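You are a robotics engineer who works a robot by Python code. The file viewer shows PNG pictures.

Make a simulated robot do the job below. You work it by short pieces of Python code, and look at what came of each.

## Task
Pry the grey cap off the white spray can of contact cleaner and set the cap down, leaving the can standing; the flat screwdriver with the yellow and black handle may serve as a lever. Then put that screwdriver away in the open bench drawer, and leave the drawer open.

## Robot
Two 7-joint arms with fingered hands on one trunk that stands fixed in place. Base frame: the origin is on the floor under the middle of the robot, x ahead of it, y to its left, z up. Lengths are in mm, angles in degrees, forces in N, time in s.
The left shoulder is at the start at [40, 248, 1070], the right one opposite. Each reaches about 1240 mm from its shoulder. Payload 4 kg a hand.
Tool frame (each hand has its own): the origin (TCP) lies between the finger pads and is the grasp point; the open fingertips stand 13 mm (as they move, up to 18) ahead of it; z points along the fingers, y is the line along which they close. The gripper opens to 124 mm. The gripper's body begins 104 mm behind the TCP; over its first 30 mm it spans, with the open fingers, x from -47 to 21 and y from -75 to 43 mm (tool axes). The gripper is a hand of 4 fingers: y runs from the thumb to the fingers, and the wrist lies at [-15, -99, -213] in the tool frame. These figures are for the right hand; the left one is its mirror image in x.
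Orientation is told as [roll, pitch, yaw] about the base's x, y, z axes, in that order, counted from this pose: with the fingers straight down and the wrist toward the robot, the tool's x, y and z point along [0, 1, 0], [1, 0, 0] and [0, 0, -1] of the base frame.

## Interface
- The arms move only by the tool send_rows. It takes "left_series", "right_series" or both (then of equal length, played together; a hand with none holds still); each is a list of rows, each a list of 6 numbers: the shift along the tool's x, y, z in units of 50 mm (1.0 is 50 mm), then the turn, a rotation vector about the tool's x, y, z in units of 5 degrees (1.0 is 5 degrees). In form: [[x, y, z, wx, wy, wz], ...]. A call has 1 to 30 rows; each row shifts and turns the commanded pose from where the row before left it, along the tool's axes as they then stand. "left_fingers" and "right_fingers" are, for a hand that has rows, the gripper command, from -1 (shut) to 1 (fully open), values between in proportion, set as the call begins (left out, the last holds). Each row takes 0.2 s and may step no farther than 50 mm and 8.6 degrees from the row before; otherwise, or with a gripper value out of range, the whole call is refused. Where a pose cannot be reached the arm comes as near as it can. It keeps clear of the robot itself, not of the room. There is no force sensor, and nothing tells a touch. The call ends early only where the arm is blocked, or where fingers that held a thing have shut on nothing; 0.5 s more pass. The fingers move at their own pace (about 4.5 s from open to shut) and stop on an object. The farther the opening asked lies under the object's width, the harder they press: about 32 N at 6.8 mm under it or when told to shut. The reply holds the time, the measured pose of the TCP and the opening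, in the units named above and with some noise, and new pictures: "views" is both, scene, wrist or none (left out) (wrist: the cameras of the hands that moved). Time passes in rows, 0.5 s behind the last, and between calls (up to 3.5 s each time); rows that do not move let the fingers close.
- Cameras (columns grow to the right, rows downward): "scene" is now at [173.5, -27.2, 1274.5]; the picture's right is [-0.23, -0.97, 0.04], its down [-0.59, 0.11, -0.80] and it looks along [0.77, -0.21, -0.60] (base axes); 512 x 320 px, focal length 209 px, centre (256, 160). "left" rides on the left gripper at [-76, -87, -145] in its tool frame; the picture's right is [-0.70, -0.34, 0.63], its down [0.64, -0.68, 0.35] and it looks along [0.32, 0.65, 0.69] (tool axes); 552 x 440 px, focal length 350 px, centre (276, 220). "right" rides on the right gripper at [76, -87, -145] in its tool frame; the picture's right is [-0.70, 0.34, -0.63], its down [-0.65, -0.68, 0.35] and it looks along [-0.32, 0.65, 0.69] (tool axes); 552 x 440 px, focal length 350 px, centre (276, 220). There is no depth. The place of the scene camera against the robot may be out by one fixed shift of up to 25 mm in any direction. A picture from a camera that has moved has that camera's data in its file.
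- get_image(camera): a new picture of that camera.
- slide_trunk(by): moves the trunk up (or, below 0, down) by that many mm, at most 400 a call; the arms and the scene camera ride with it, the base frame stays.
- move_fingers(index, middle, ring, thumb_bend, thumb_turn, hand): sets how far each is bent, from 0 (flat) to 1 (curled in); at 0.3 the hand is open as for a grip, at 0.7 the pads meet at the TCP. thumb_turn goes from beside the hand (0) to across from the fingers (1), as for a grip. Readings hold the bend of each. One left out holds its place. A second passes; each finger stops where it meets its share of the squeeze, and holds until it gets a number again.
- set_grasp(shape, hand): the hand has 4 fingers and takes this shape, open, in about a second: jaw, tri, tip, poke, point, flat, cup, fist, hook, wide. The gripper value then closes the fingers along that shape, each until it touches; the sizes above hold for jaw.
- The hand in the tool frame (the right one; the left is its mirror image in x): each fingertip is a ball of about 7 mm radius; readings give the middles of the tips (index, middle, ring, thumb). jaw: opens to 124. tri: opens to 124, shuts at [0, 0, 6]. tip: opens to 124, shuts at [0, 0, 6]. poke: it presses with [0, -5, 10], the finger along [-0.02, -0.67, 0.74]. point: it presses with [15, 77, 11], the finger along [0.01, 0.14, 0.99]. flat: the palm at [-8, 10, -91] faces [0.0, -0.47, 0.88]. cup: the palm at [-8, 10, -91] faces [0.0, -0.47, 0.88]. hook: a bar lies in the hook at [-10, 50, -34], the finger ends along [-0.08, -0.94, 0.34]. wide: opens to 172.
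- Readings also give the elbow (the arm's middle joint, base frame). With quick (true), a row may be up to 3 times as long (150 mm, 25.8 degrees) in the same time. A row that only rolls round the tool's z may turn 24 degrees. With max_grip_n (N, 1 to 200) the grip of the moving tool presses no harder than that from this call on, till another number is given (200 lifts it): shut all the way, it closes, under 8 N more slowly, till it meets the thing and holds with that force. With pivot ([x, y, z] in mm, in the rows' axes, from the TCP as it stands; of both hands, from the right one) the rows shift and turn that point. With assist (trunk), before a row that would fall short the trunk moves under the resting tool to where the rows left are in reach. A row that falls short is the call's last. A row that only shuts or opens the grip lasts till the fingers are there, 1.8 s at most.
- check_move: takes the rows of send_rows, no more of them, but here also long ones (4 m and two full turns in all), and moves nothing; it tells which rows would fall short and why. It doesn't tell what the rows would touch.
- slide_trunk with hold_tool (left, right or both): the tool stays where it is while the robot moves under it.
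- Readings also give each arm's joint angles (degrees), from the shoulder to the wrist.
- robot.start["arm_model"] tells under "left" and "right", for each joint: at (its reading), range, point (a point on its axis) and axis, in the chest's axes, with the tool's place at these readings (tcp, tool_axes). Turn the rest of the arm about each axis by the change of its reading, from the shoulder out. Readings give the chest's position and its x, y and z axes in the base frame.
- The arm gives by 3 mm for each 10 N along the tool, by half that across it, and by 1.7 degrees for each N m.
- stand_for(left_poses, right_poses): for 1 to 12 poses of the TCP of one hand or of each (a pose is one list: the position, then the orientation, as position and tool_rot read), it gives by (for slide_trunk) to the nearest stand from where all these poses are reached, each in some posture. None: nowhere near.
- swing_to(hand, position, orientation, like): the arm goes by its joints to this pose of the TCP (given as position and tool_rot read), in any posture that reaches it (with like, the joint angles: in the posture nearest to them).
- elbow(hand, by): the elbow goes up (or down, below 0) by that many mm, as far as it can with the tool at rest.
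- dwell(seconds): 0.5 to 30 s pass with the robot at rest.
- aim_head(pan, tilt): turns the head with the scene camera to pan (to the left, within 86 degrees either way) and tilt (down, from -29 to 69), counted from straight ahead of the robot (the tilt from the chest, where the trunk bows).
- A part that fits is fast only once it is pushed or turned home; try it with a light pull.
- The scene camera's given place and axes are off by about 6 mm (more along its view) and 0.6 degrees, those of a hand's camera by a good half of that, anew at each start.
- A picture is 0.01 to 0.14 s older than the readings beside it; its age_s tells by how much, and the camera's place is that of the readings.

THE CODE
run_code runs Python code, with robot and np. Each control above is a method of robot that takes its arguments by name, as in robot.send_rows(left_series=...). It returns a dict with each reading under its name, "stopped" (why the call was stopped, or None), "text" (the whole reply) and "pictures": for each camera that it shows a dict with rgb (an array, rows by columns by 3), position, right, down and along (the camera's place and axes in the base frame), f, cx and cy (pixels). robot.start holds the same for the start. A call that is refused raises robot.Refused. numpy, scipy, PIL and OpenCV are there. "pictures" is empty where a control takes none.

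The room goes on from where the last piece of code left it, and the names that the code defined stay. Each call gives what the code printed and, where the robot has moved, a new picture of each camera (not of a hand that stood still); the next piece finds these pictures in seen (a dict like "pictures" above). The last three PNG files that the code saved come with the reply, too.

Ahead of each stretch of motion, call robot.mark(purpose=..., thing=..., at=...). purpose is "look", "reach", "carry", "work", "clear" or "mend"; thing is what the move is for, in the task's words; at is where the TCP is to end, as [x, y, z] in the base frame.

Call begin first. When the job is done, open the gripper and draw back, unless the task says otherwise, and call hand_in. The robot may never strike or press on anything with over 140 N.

Request:
begin()

```text
The code runs in /workdir/runs/start0.
clock: 0.0
left_position: [824.8, 379.6, 1200.0]
left_tool_rot: [0.0, 0.0, 0.0]
left_gripper_width: 123.5
left_shape: jaw
left_bend: [0.3, 0.3, 0.3, 0.3, 0.98]
left_fingertips: [[-8.1, 68.5, 4.9], [8.9, 69.0, 5.3], [26.4, 70.1, 0.5], [0.3, -69.1, 0.9]]
left_joint angles: [90.7, 38.3, -32.0, 86.9, 52.5, -109.8, 24.0]
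left_elbow: [460.9, 552.2, 1042.4]
right_position: [706.5, -186.0, 1175.9]
right_tool_rot: [0.0, 0.1, -0.1]
right_gripper_width: 123.8
right_shape: jaw
right_bend: [0.3, 0.3, 0.3, 0.3, 0.98]
right_fingertips: [[7.5, 68.5, 4.0], [-8.7, 68.9, 5.0], [-26.3, 70.2, -0.1], [0.5, -68.8, 0.9]]
right_joint angles: [100.0, 39.8, -52.4, 107.9, 67.4, -109.2, 55.3]
right_elbow: [460.5, -561.3, 1105.1]
trunk travel left (down, up): [-233.0, 244.0]
chest position: [5.8, 1.4, 1074.0]
chest axes: [[0.9888, -0.0003, -0.1495], [0.0002, 1.0, -0.0005], [0.1495, 0.0005, 0.9888]]
head pan, tilt: [-13.6, 28.4]
at 0 s; pictures: scene, right, left
```

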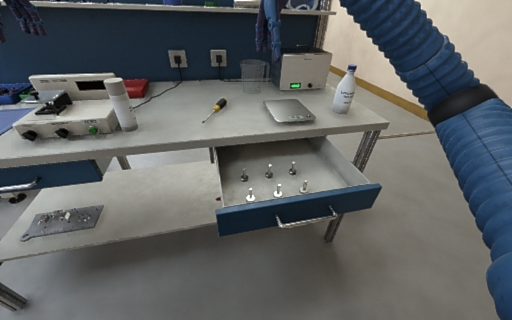

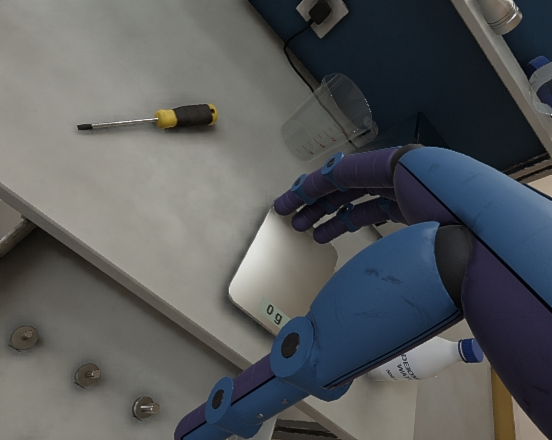

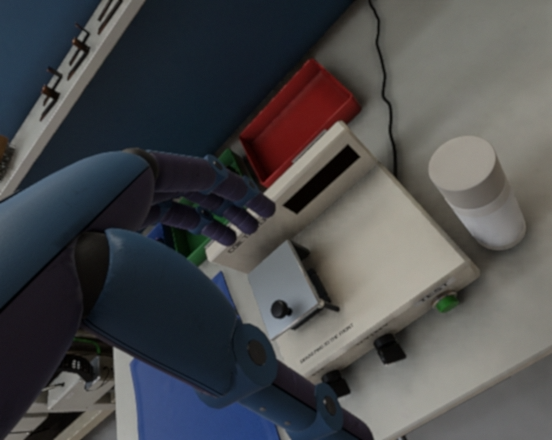

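```python
import numpy as np, cv2, json
from PIL import Image
s=robot.start
print(s.keys())
for k,v in s['pictures'].items():
    print(k,{a:(b if a!='rgb' else b.shape) for a,b in v.items()})
print(json.dumps(s['arm_model'],default=lambda o:o.tolist() if hasattr(o,'tolist') else str(o)))
def save(p,name,scale=2,crop=None):
    im=Image.fromarray(np.asarray(p['rgb']).astype(np.uint8))
    if crop: im=im.crop(crop)
    im=im.resize((int(im.width*scale),int(im.height*scale)),Image.LANCZOS)
    im.save(name)
for k,v in s['pictures'].items():
    save(v,k+'0.png',3 if k=='scene' else 2.5)
```

```text
dict_keys(['stopped', 'text', 'clock', 'left_position', 'left_tool_rot', 'left_gripper_width', 'left_shape', 'left_bend', 'left_fingertips', 'left_joint angles', 'left_elbow', 'right_position', 'right_tool_rot', 'right_gripper_width', 'right_shape', 'right_bend', 'right_fingertips', 'right_joint angles', 'right_elbow', 'trunk travel left (down, up)', 'chest position', 'chest axes', 'head pan, tilt', 'pictures', 'arm_model'])
scene {'position': array([ 173.5,  -27.2, 1274.5]), 'right': array([-0.2328, -0.9719,  0.0357]), 'down': array([-0.5882,  0.1115, -0.801 ]), 'along': array([ 0.7745, -0.2075, -0.5976]), 'f': 209.1, 'cx': 256.0, 'cy': 160.0, 'age_s': 0.042, 'rgb': (320, 512, 3)}
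right {'position': array([ 618.2, -111.1, 1321.1]), 'right': array([ 0.3362, -0.6966,  0.6338]), 'down': array([-0.6833, -0.6435, -0.3448]), 'along': array([ 0.6481, -0.3171, -0.6924]), 'f': 349.5, 'cx': 276.0, 'cy': 220.0, 'age_s': 0.051, 'rgb': (440, 552, 3)}
left {'position': array([ 738.7,  303.7, 1346.7]), 'right': array([-0.339 , -0.6965, -0.6324]), 'down': array([-0.6815,  0.6451, -0.3454]), 'along': array([ 0.6486,  0.3139, -0.6934]), 'f': 349.5, 'cx': 276.0, 'cy': 220.0, 'age_s': 0.044, 'rgb': (440, 552, 3)}
{"left": {"at": [90.7, 38.26, -32.04, 86.9, 52.49, -109.81, 23.98], "range": [[-66.0, 170.0], [-23.0, 147.0], [-147.0, 147.0], [2.0, 144.0], [-164.0, 164.0], [-115.0, 115.0], [-172.0, 172.0]], "point": [[33.2, 162.2, 1.4], [33.1, 247.5, 1.4], [155.6, 344.1, 3.7], [452.8, 554.3, 40.3], [535.4, 518.9, 170.1], [651.2, 394.0, 448.5], [690.7, 394.0, 410.2]], "axis": [[0.0001, -1.0, -0.0005], [-0.0183, -0.0005, 0.9998], [-0.785, -0.6194, -0.0147], [0.5346, -0.6652, -0.5212], [-0.355, 0.3829, -0.8529], [-0.2827, -0.9135, -0.2924], [-0.718, -0.0006, 0.6961]], "slides": [false, false, false, false, false, false, false], "tcp": [782.1, 379.1, 253.1], "tool_axes": [[-0.0001, 1.0, 0.0007], [0.988, 0.0, 0.1545], [0.1545, 0.0007, -0.988]]}, "right": {"at": [100.0, 39.81, -52.44, 107.91, 67.39, -109.21, 55.34], "range": [[-66.0, 170.0], [-23.0, 147.0], [-147.0, 147.0], [2.0, 144.0], [-164.0, 164.0], [-115.0, 115.0], [-172.0, 172.0]], "point": [[33.2, -163.3, 1.2], [33.2, -248.6, 1.2], [151.1, -348.5, 22.6], [440.4, -559.3, 98.0], [492.3, -455.6, 205.1], [537.5, -202.3, 406.0], [577.0, -202.3, 367.7]], "axis": [[0.0001, -1.0, -0.0005], [0.1798, 0.0005, -0.9837], [0.7557, -0.6403, 0.1377], [-0.5264, -0.4687, 0.7094], [0.1383, 0.776, 0.6154], [0.5721, -0.5698, 0.5899], [0.7179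, 0.0, -0.6962]], "slides": [false, false, false, false, false, false, false], "tcp": [668.3, -187.2, 210.6], "tool_axes": [[0.001, 1.0, 0.001], [0.988, -0.0011, 0.1544], [0.1544, 0.0009, -0.988]]}}
at 0 s; pictures: scene0.png, right0.png, left0.png
```

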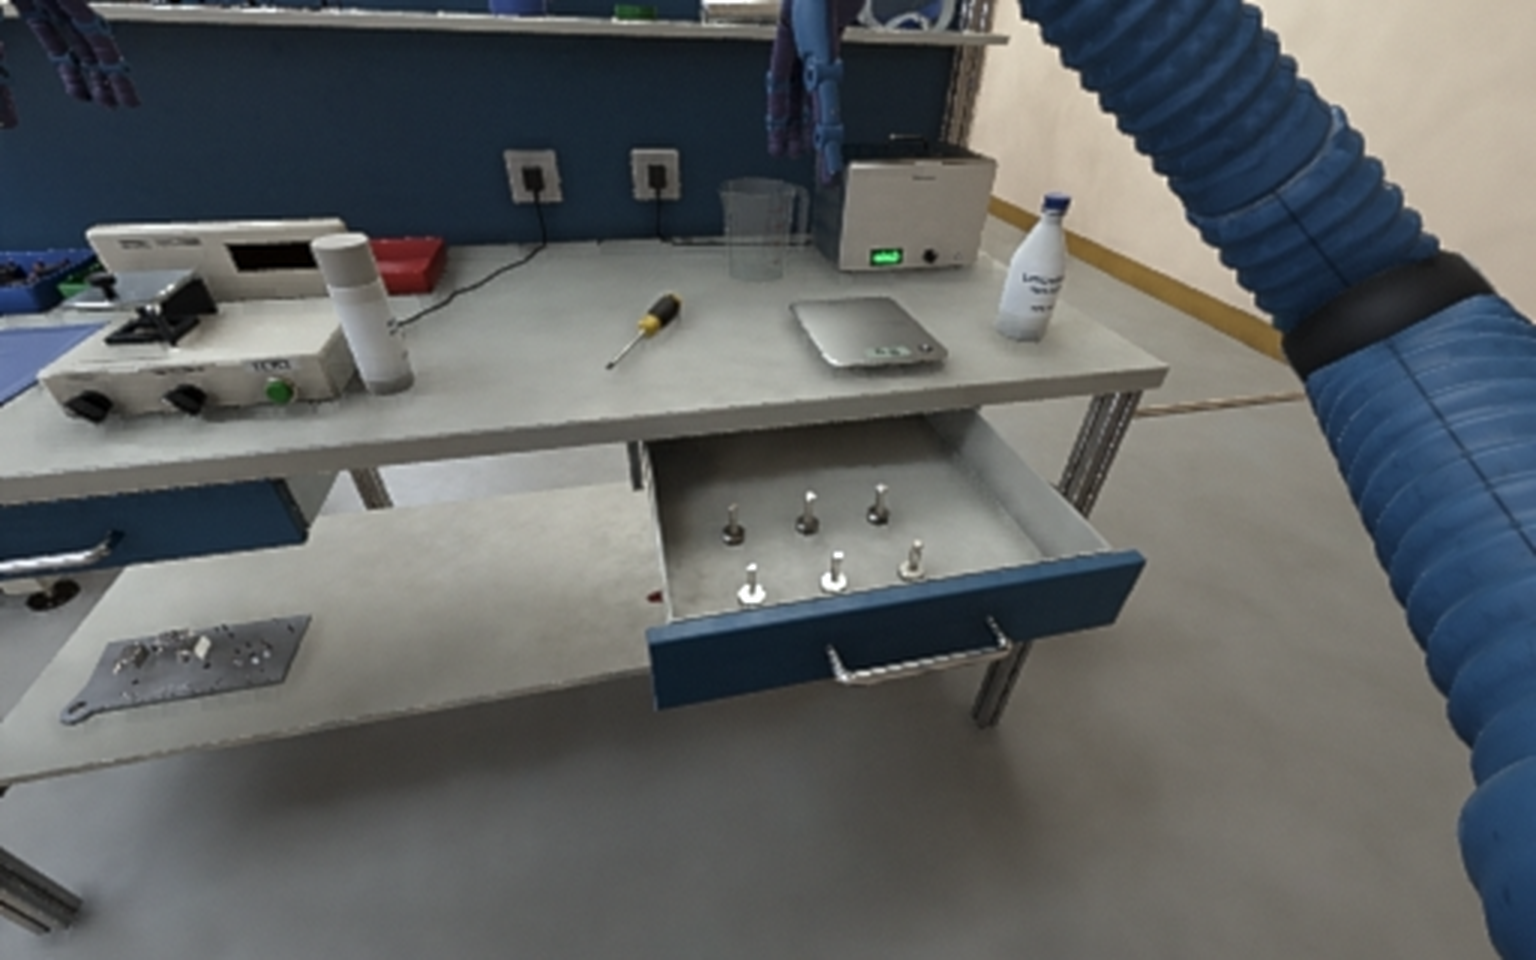

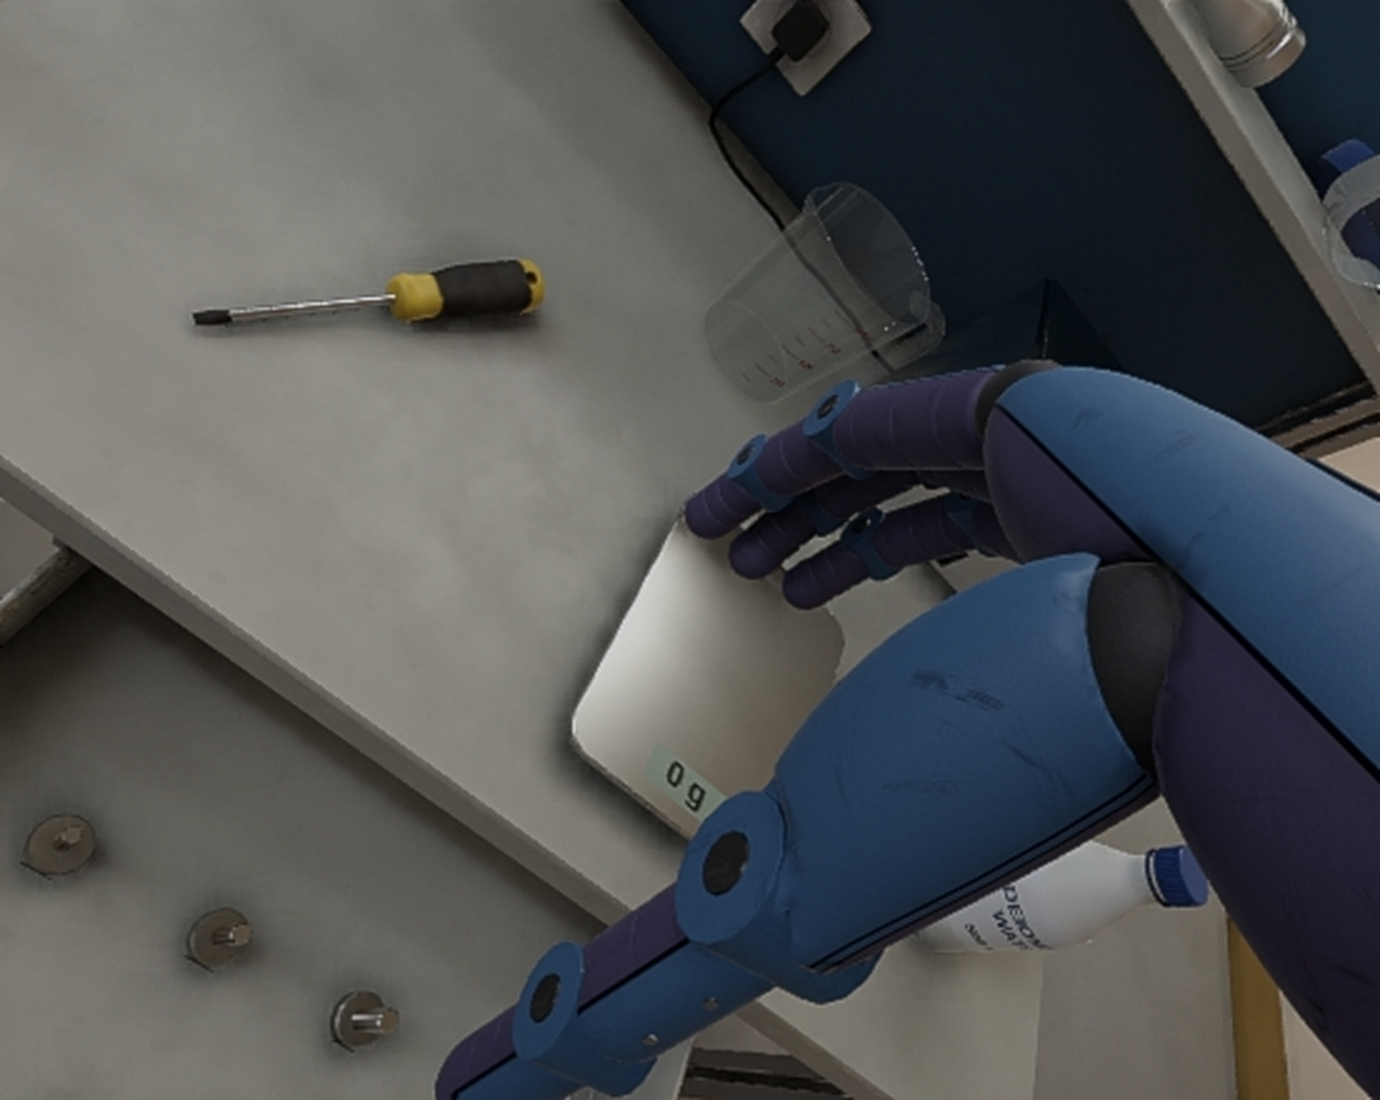

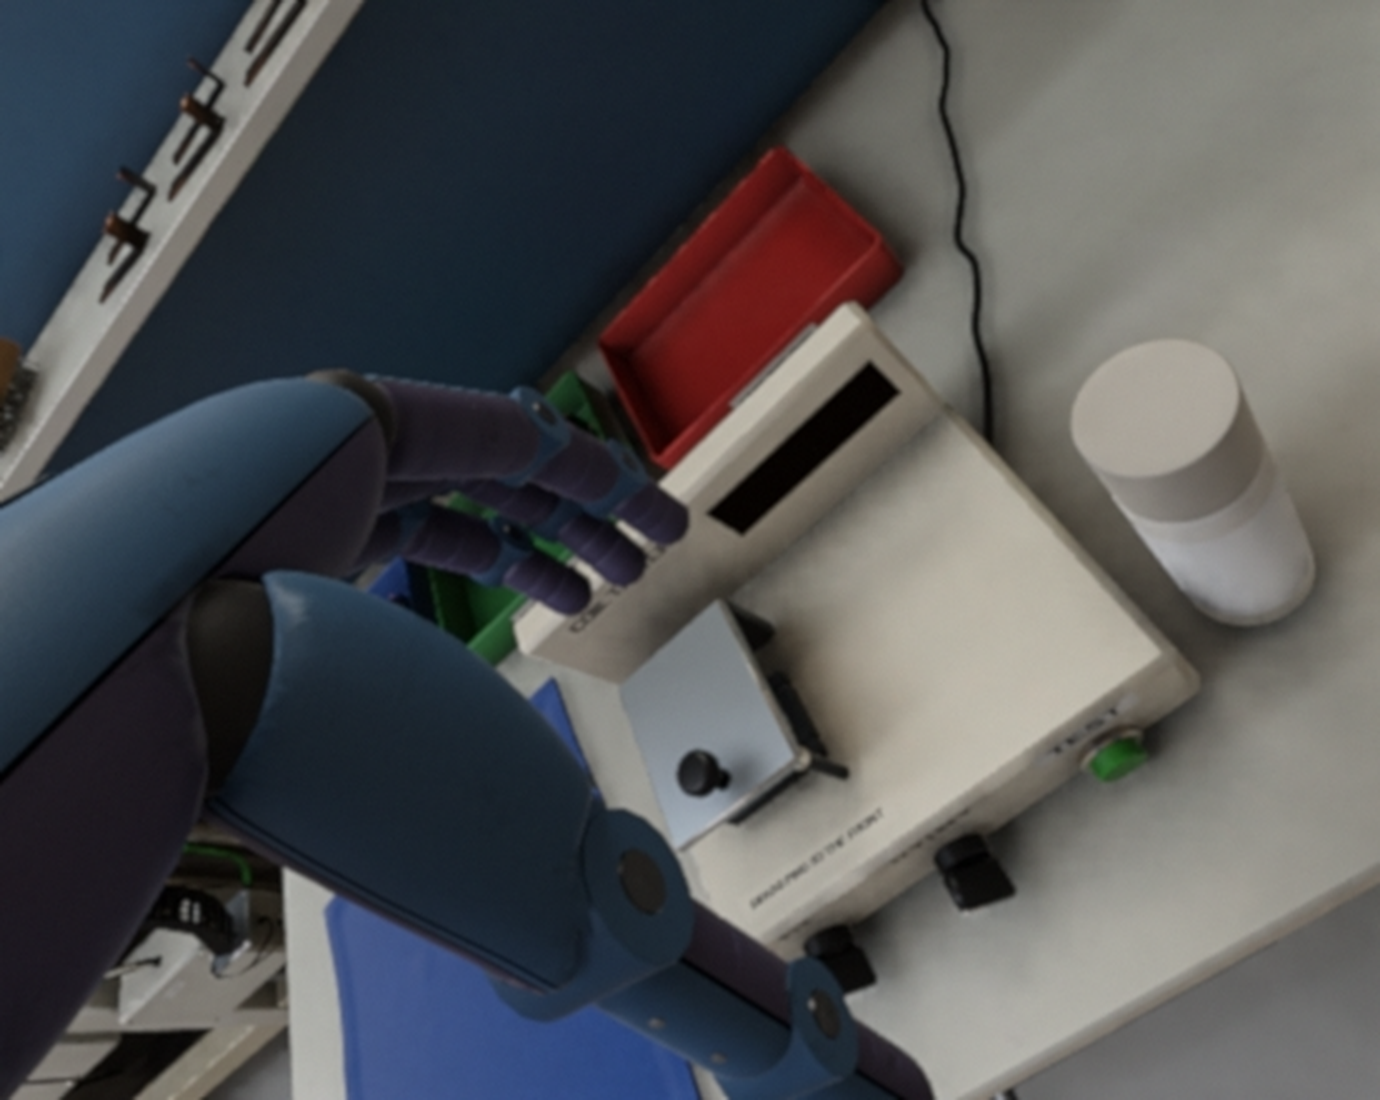

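```python
from scipy.spatial.transform import Rotation as Rot
np.set_printoptions(precision=2,suppress=True,linewidth=160)
def ray(p,u,v):
    d=np.array(p['along'])+np.array(p['right'])*(u-p['cx'])/p['f']+np.array(p['down'])*(v-p['cy'])/p['f']
    return np.array(p['position'],float),d/np.linalg.norm(d)
def tri(*obs):
    A=np.zeros((3,3));b=np.zeros(3);rs=[]
    for p,u,v in obs:
        o,d=ray(p,u,v);M=np.eye(3)-np.outer(d,d);A+=M;b+=M@o;rs.append((o,M))
    x=np.linalg.solve(A,b)
    return x,[round(float(np.linalg.norm(M@(x-o))),1) for o,M in rs]
def onz(p,u,v,z):
    o,d=ray(p,u,v);return o+d*(z-o[2])/d[2]
def proj(p,X):
    X=np.atleast_2d(X)-p['position']
    z=X@p['along']
    return np.stack([p['cx']+p['f']*(X@p['right'])/z,p['cy']+p['f']*(X@p['down'])/z],-1)
P0=s['pictures'];S0,R0,L0=P0['scene'],P0['right'],P0['left']
print('tip',tri((S0,610/3,368/3),(R0,193/2.5,319/2.5)))
print('hend',tri((S0,676/3,299/3),(R0,543/2.5,284/2.5)))
print('hfront',tri((S0,645/3,331/3),(R0,392/2.5,299/2.5)))
print('cantop',tri((S0,340/3,241/3),(L0,1155/2.5,408/2.5)))
print('green',tri((S0,279/3,392/3),(L0,1120/2.5,760/2.5)))
print('peg',tri((S0,733/3,534/3),(R0,58/2.5,846/2.5)),tri((S0,807/3,524/3),(R0,218/2.5,937/2.5)),tri((S0,878/3,514/3),(R0,360/2.5,1020/2.5)))
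print('plug',tri((S0,657/3,176/3),(R0,800/2.5,30/2.5)))
print('bottlecap',tri((S0,1057/3,200/3),(R0,1185/2.5,876/2.5)))
print('disp',tri((S0,226/3,244/3),(L0,707/2.5,513/2.5)))
ims=[robot.get_image(camera='scene') for i in range(4)]
print(ims[0].keys())
save(S0,'a.png',10,(80,60,170,150))
save(L0,'b.png',7,(400,120,552,280))
save(R0,'c.png',8,(65,85,235,150))
```

```text
tip (array([878.21, -11.72, 927.37]), [2.6, 2.6])
hend (array([1058.72, -114.19,  938.4 ]), [0.9, 0.9])
hfront (array([968.63, -61.82, 931.74]), [1.4, 1.4])
cantop (array([ 911.97,  247.28, 1066.97]), [11.1, 11.1])
green (array([866.24, 342.14, 929.2 ]), [11.4, 11.4])
peg (array([ 688.04, -125.6 ,  808.  ]), [1.9, 1.9]) (array([ 688.59, -211.11,  807.65]), [2.4, 2.4]) (array([ 688.18, -297.26,  808.72]), [2.6, 2.6])
plug (array([1382.6 , -125.94, 1037.39]), [0.4, 0.4])
bottlecap (array([ 903.85, -579.21, 1096.77]), [2.7, 2.7])
disp (array([1050.49,  418.18, 1032.21]), [11.6, 11.6])
dict_keys(['stopped', 'text', 'taken', 'pictures'])
at 0 s; pictures: a.png, b.png, c.png
```

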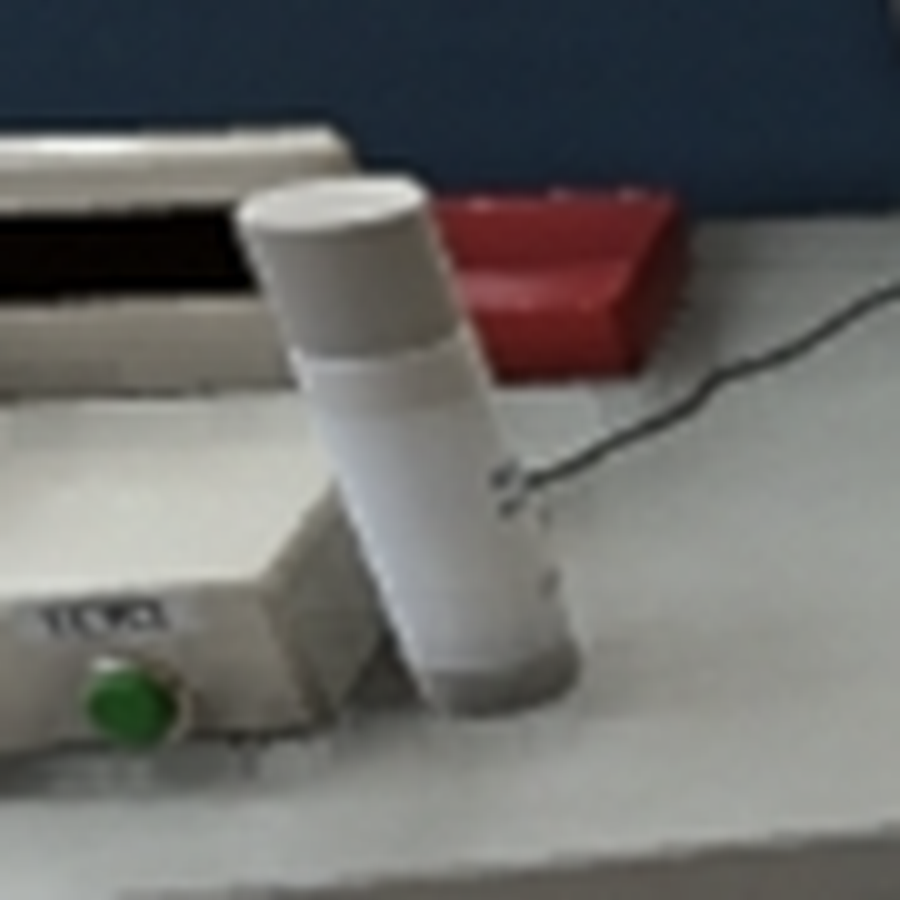

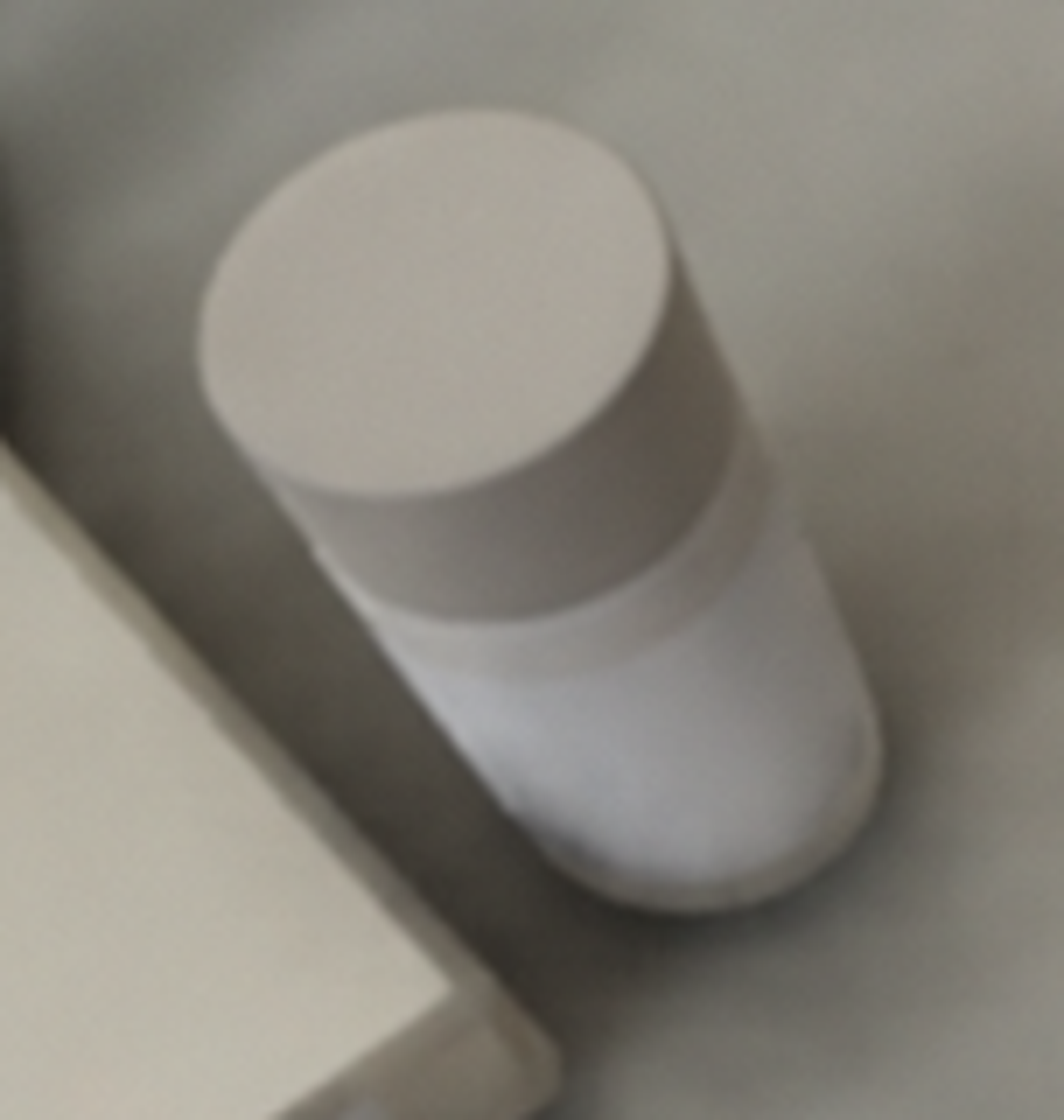

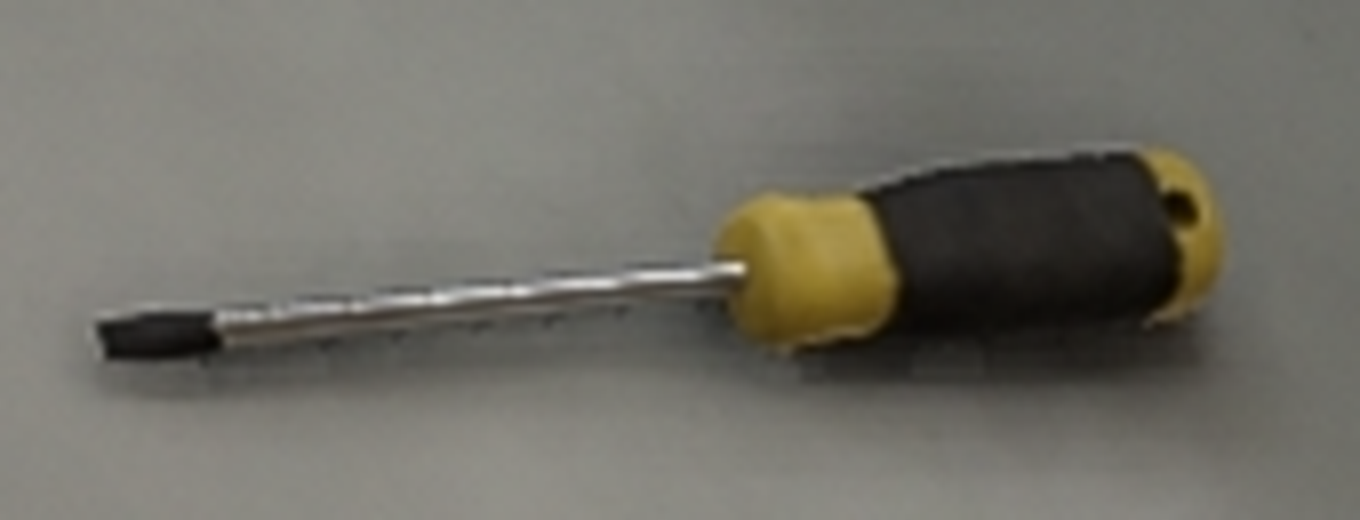

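```python
robot.mark(purpose='look',thing='white spray can of contact cleaner',at=list(s['right_position']))
r=robot.aim_head(pan=5,tilt=15)
print(r['text'])
def avg(cam,n=6):
    ps=[robot.get_image(camera=cam)['pictures'][cam] for i in range(n)]
    q=dict(ps[-1]);q['rgb']=np.mean([p['rgb'].astype(float) for p in ps],0)
    for k in ['position','right','down','along']: q[k]=np.mean([p[k] for p in ps],0)
    return q
S1=avg('scene');R1=avg('right');L1=avg('left')
print({a:b for a,b in S1.items() if a!='rgb'})
save(S1,'a.png',3)
```

```text
clock: 1.2
left_position: [824.8, 379.7, 1199.9]
left_tool_rot: [0.0, 0.0, 0.0]
left_gripper_width: 123.5
left_shape: jaw
left_bend: [0.3, 0.3, 0.3, 0.3, 0.98]
left_fingertips: [[-8.1, 68.5, 4.9], [8.9, 69.0, 5.3], [26.4, 70.1, 0.5], [0.3, -69.1, 0.9]]
left_joint angles: [90.7, 38.2, -32.0, 86.8, 52.5, -109.8, 24.0]
left_elbow: [460.9, 552.2, 1042.4]
right_position: [706.6, -185.9, 1176.3]
right_tool_rot: [0.0, 0.1, -0.1]
right_gripper_width: 123.8
right_shape: jaw
right_bend: [0.3, 0.3, 0.3, 0.3, 0.98]
right_fingertips: [[7.5, 68.5, 4.0], [-8.7, 68.9, 5.0], [-26.3, 70.2, -0.1], [0.5, -68.8, 0.9]]
right_joint angles: [100.0, 39.8, -52.4, 107.8, 67.4, -109.3, 55.3]
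right_elbow: [460.5, -561.3, 1105.1]
trunk travel left (down, up): [-233.0, 244.0]
chest position: [5.8, 1.4, 1074.0]
chest axes: [[0.9888, -0.0001, -0.1495], [0.0, 1.0, -0.0005], [0.1495, 0.0005, 0.9888]]
head pan, tilt: [4.9, 15.1]
{'position': array([ 185.4,   11.3, 1301.1]), 'right': array([ 0.08, -1.  , -0.01]), 'down': array([-0.4 , -0.02, -0.92]), 'along': array([ 0.91,  0.08, -0.4 ]), 'f': 209.1, 'cx': 256.0, 'cy': 160.0, 'age_s': 0.031}
at 1 s; pictures: scene, a.png
```

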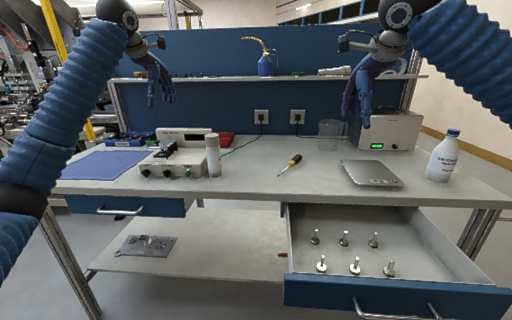

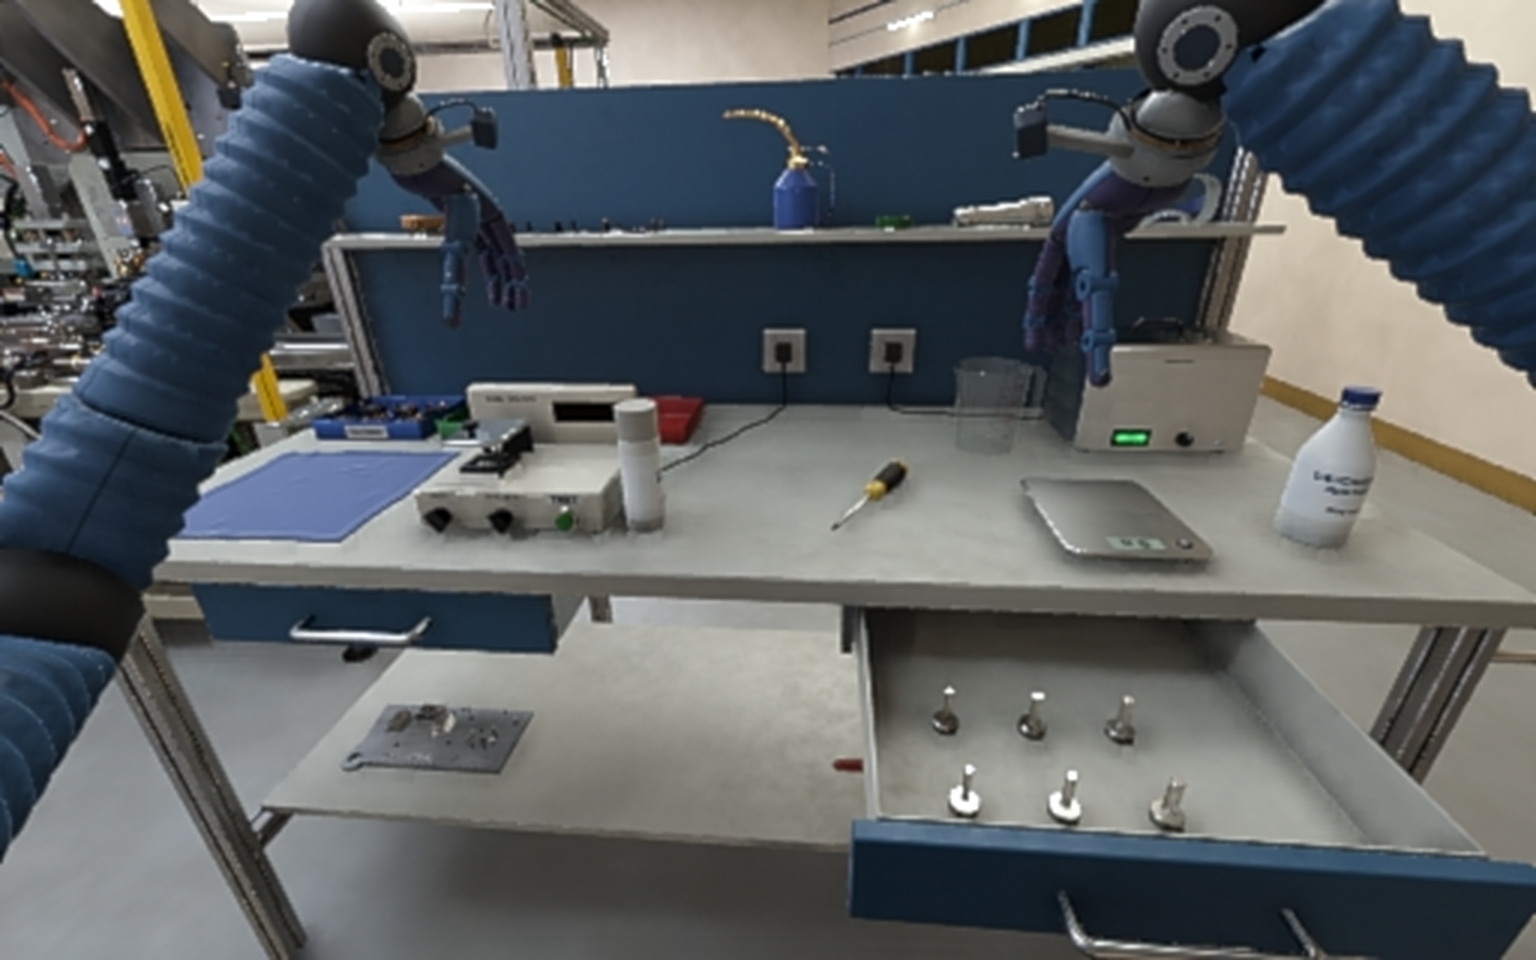

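```python
RB=np.array([[0,1,0],[1,0,0],[0,0,-1.]]).T
def Rof(rot): return Rot.from_euler('xyz',rot,degrees=True).as_matrix()@RB
def rotof(R): return Rot.from_matrix(R@RB.T).as_euler('xyz',degrees=True)
def pose(r,h): return np.array(r[h+'_position'],float),Rof(r[h+'_tool_rot'])
def tips(r,h):
    p,R=pose(r,h);return p+np.array(r[h+'_fingertips'])@R.T
from PIL import ImageDraw
def view(p,name,scale=3,crop=None,pts=None,lines=None,gain=1.0,grid=None,gamma=1.0):
    a=np.clip(255*(np.asarray(p['rgb'],float)*gain/255)**gamma,0,255)
    im=Image.fromarray(a.astype(np.uint8))
    if crop is None: crop=(0,0,im.width,im.height)
    im=im.crop(crop);im=im.resize((int(im.width*scale),int(im.height*scale)),Image.BICUBIC)
    d=ImageDraw.Draw(im)
    f=lambda X:(proj(p,X)-np.array(crop[:2]))*scale
    if pts is not None:
        for u,v in f(pts): d.ellipse([u-2.5,v-2.5,u+2.5,v+2.5],fill=(255,0,0))
    for l in (lines or []):
        d.line([tuple(x) for x in f(l)],fill=(0,255,0),width=1)
    if name: im.save(name)
    return im
r1=r
view(S1,'a.png',14,(135,65,195,120),tips(r,'left'),gamma=0.6)
view(S1,'b.png',14,(330,80,390,135),tips(r,'right'),gamma=0.6)
a=view(R1,None,3,(160,170,360,440),tips(r,'right'),gamma=0.7);b=view(L1,None,3,(190,170,390,440),tips(r,'left'),gamma=0.7)
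def cat(ims,name):
    W=sum(i.width for i in ims);H=max(i.height for i in ims);o=Image.new('RGB',(W,H));x=0
    for i in ims:o.paste(i,(x,0));x+=i.width
    o.save(name)
cat([a,b],'c.png')
print(proj(S1,tips(r,'left')),proj(S1,tips(r,'right')),proj(R1,tips(r,'right')),proj(L1,tips(r,'left')))
```

```text
[[169.34 103.31]
 [164.68 103.41]
 [159.7  101.93]
 [143.72 109.32]] [[343.68 118.51]
 [349.68 118.89]
 [356.5  116.97]
 [366.32 131.09]] [[283.91 201.11]
 [299.9  217.43]
 [323.25 230.4 ]
 [188.56 436.07]] [[270.31 205.67]
 [252.77 222.2 ]
 [229.9  235.35]
 [364.11 445.43]]
at 1 s; pictures: a.png, b.png, c.png
```

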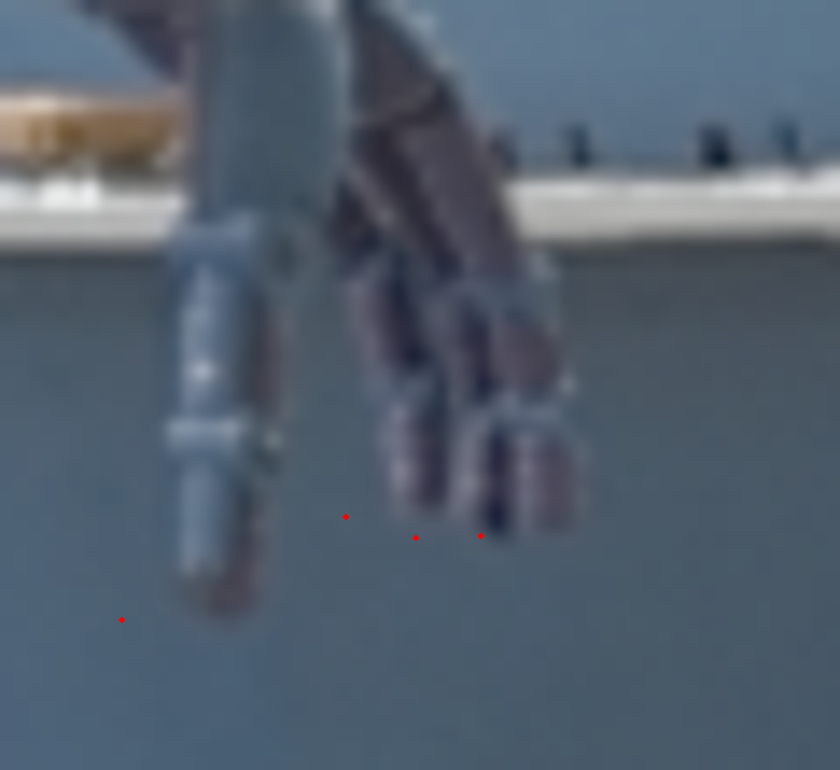

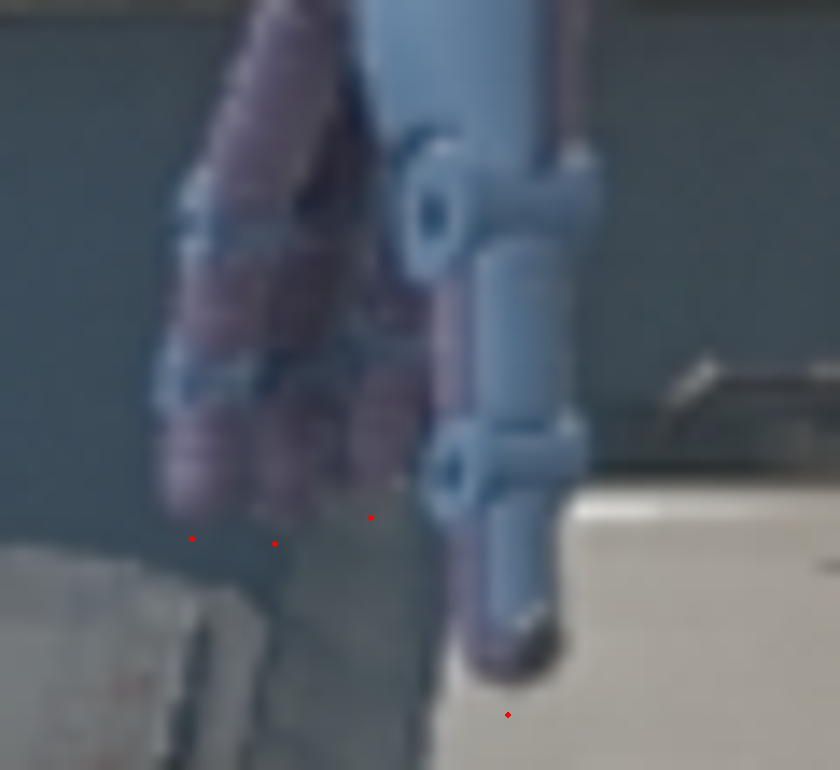

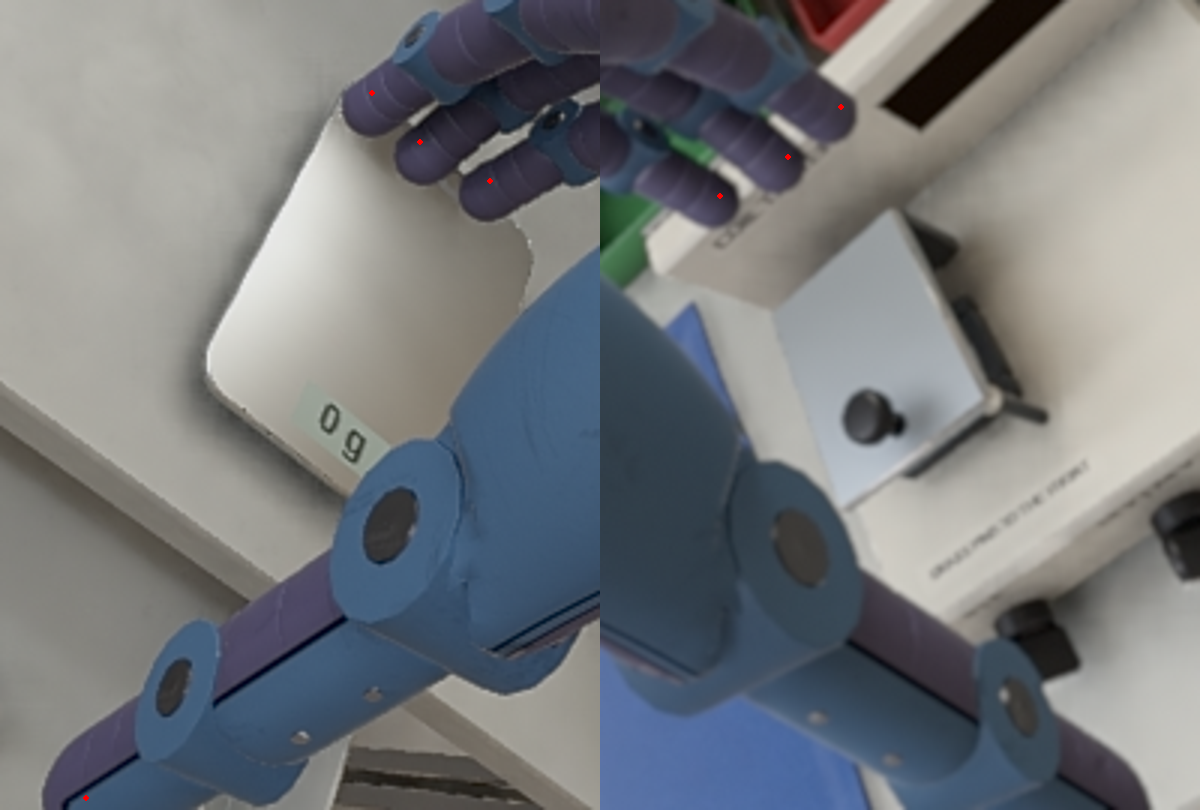

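```python
view(S1,'a.png',12,(130,115,240,195))
view(S1,'b.png',8,(265,100,470,200))
view(S1,'c.png',6,(270,185,512,320))
```

```text
at 1 s; pictures: a.png, b.png, c.png
```

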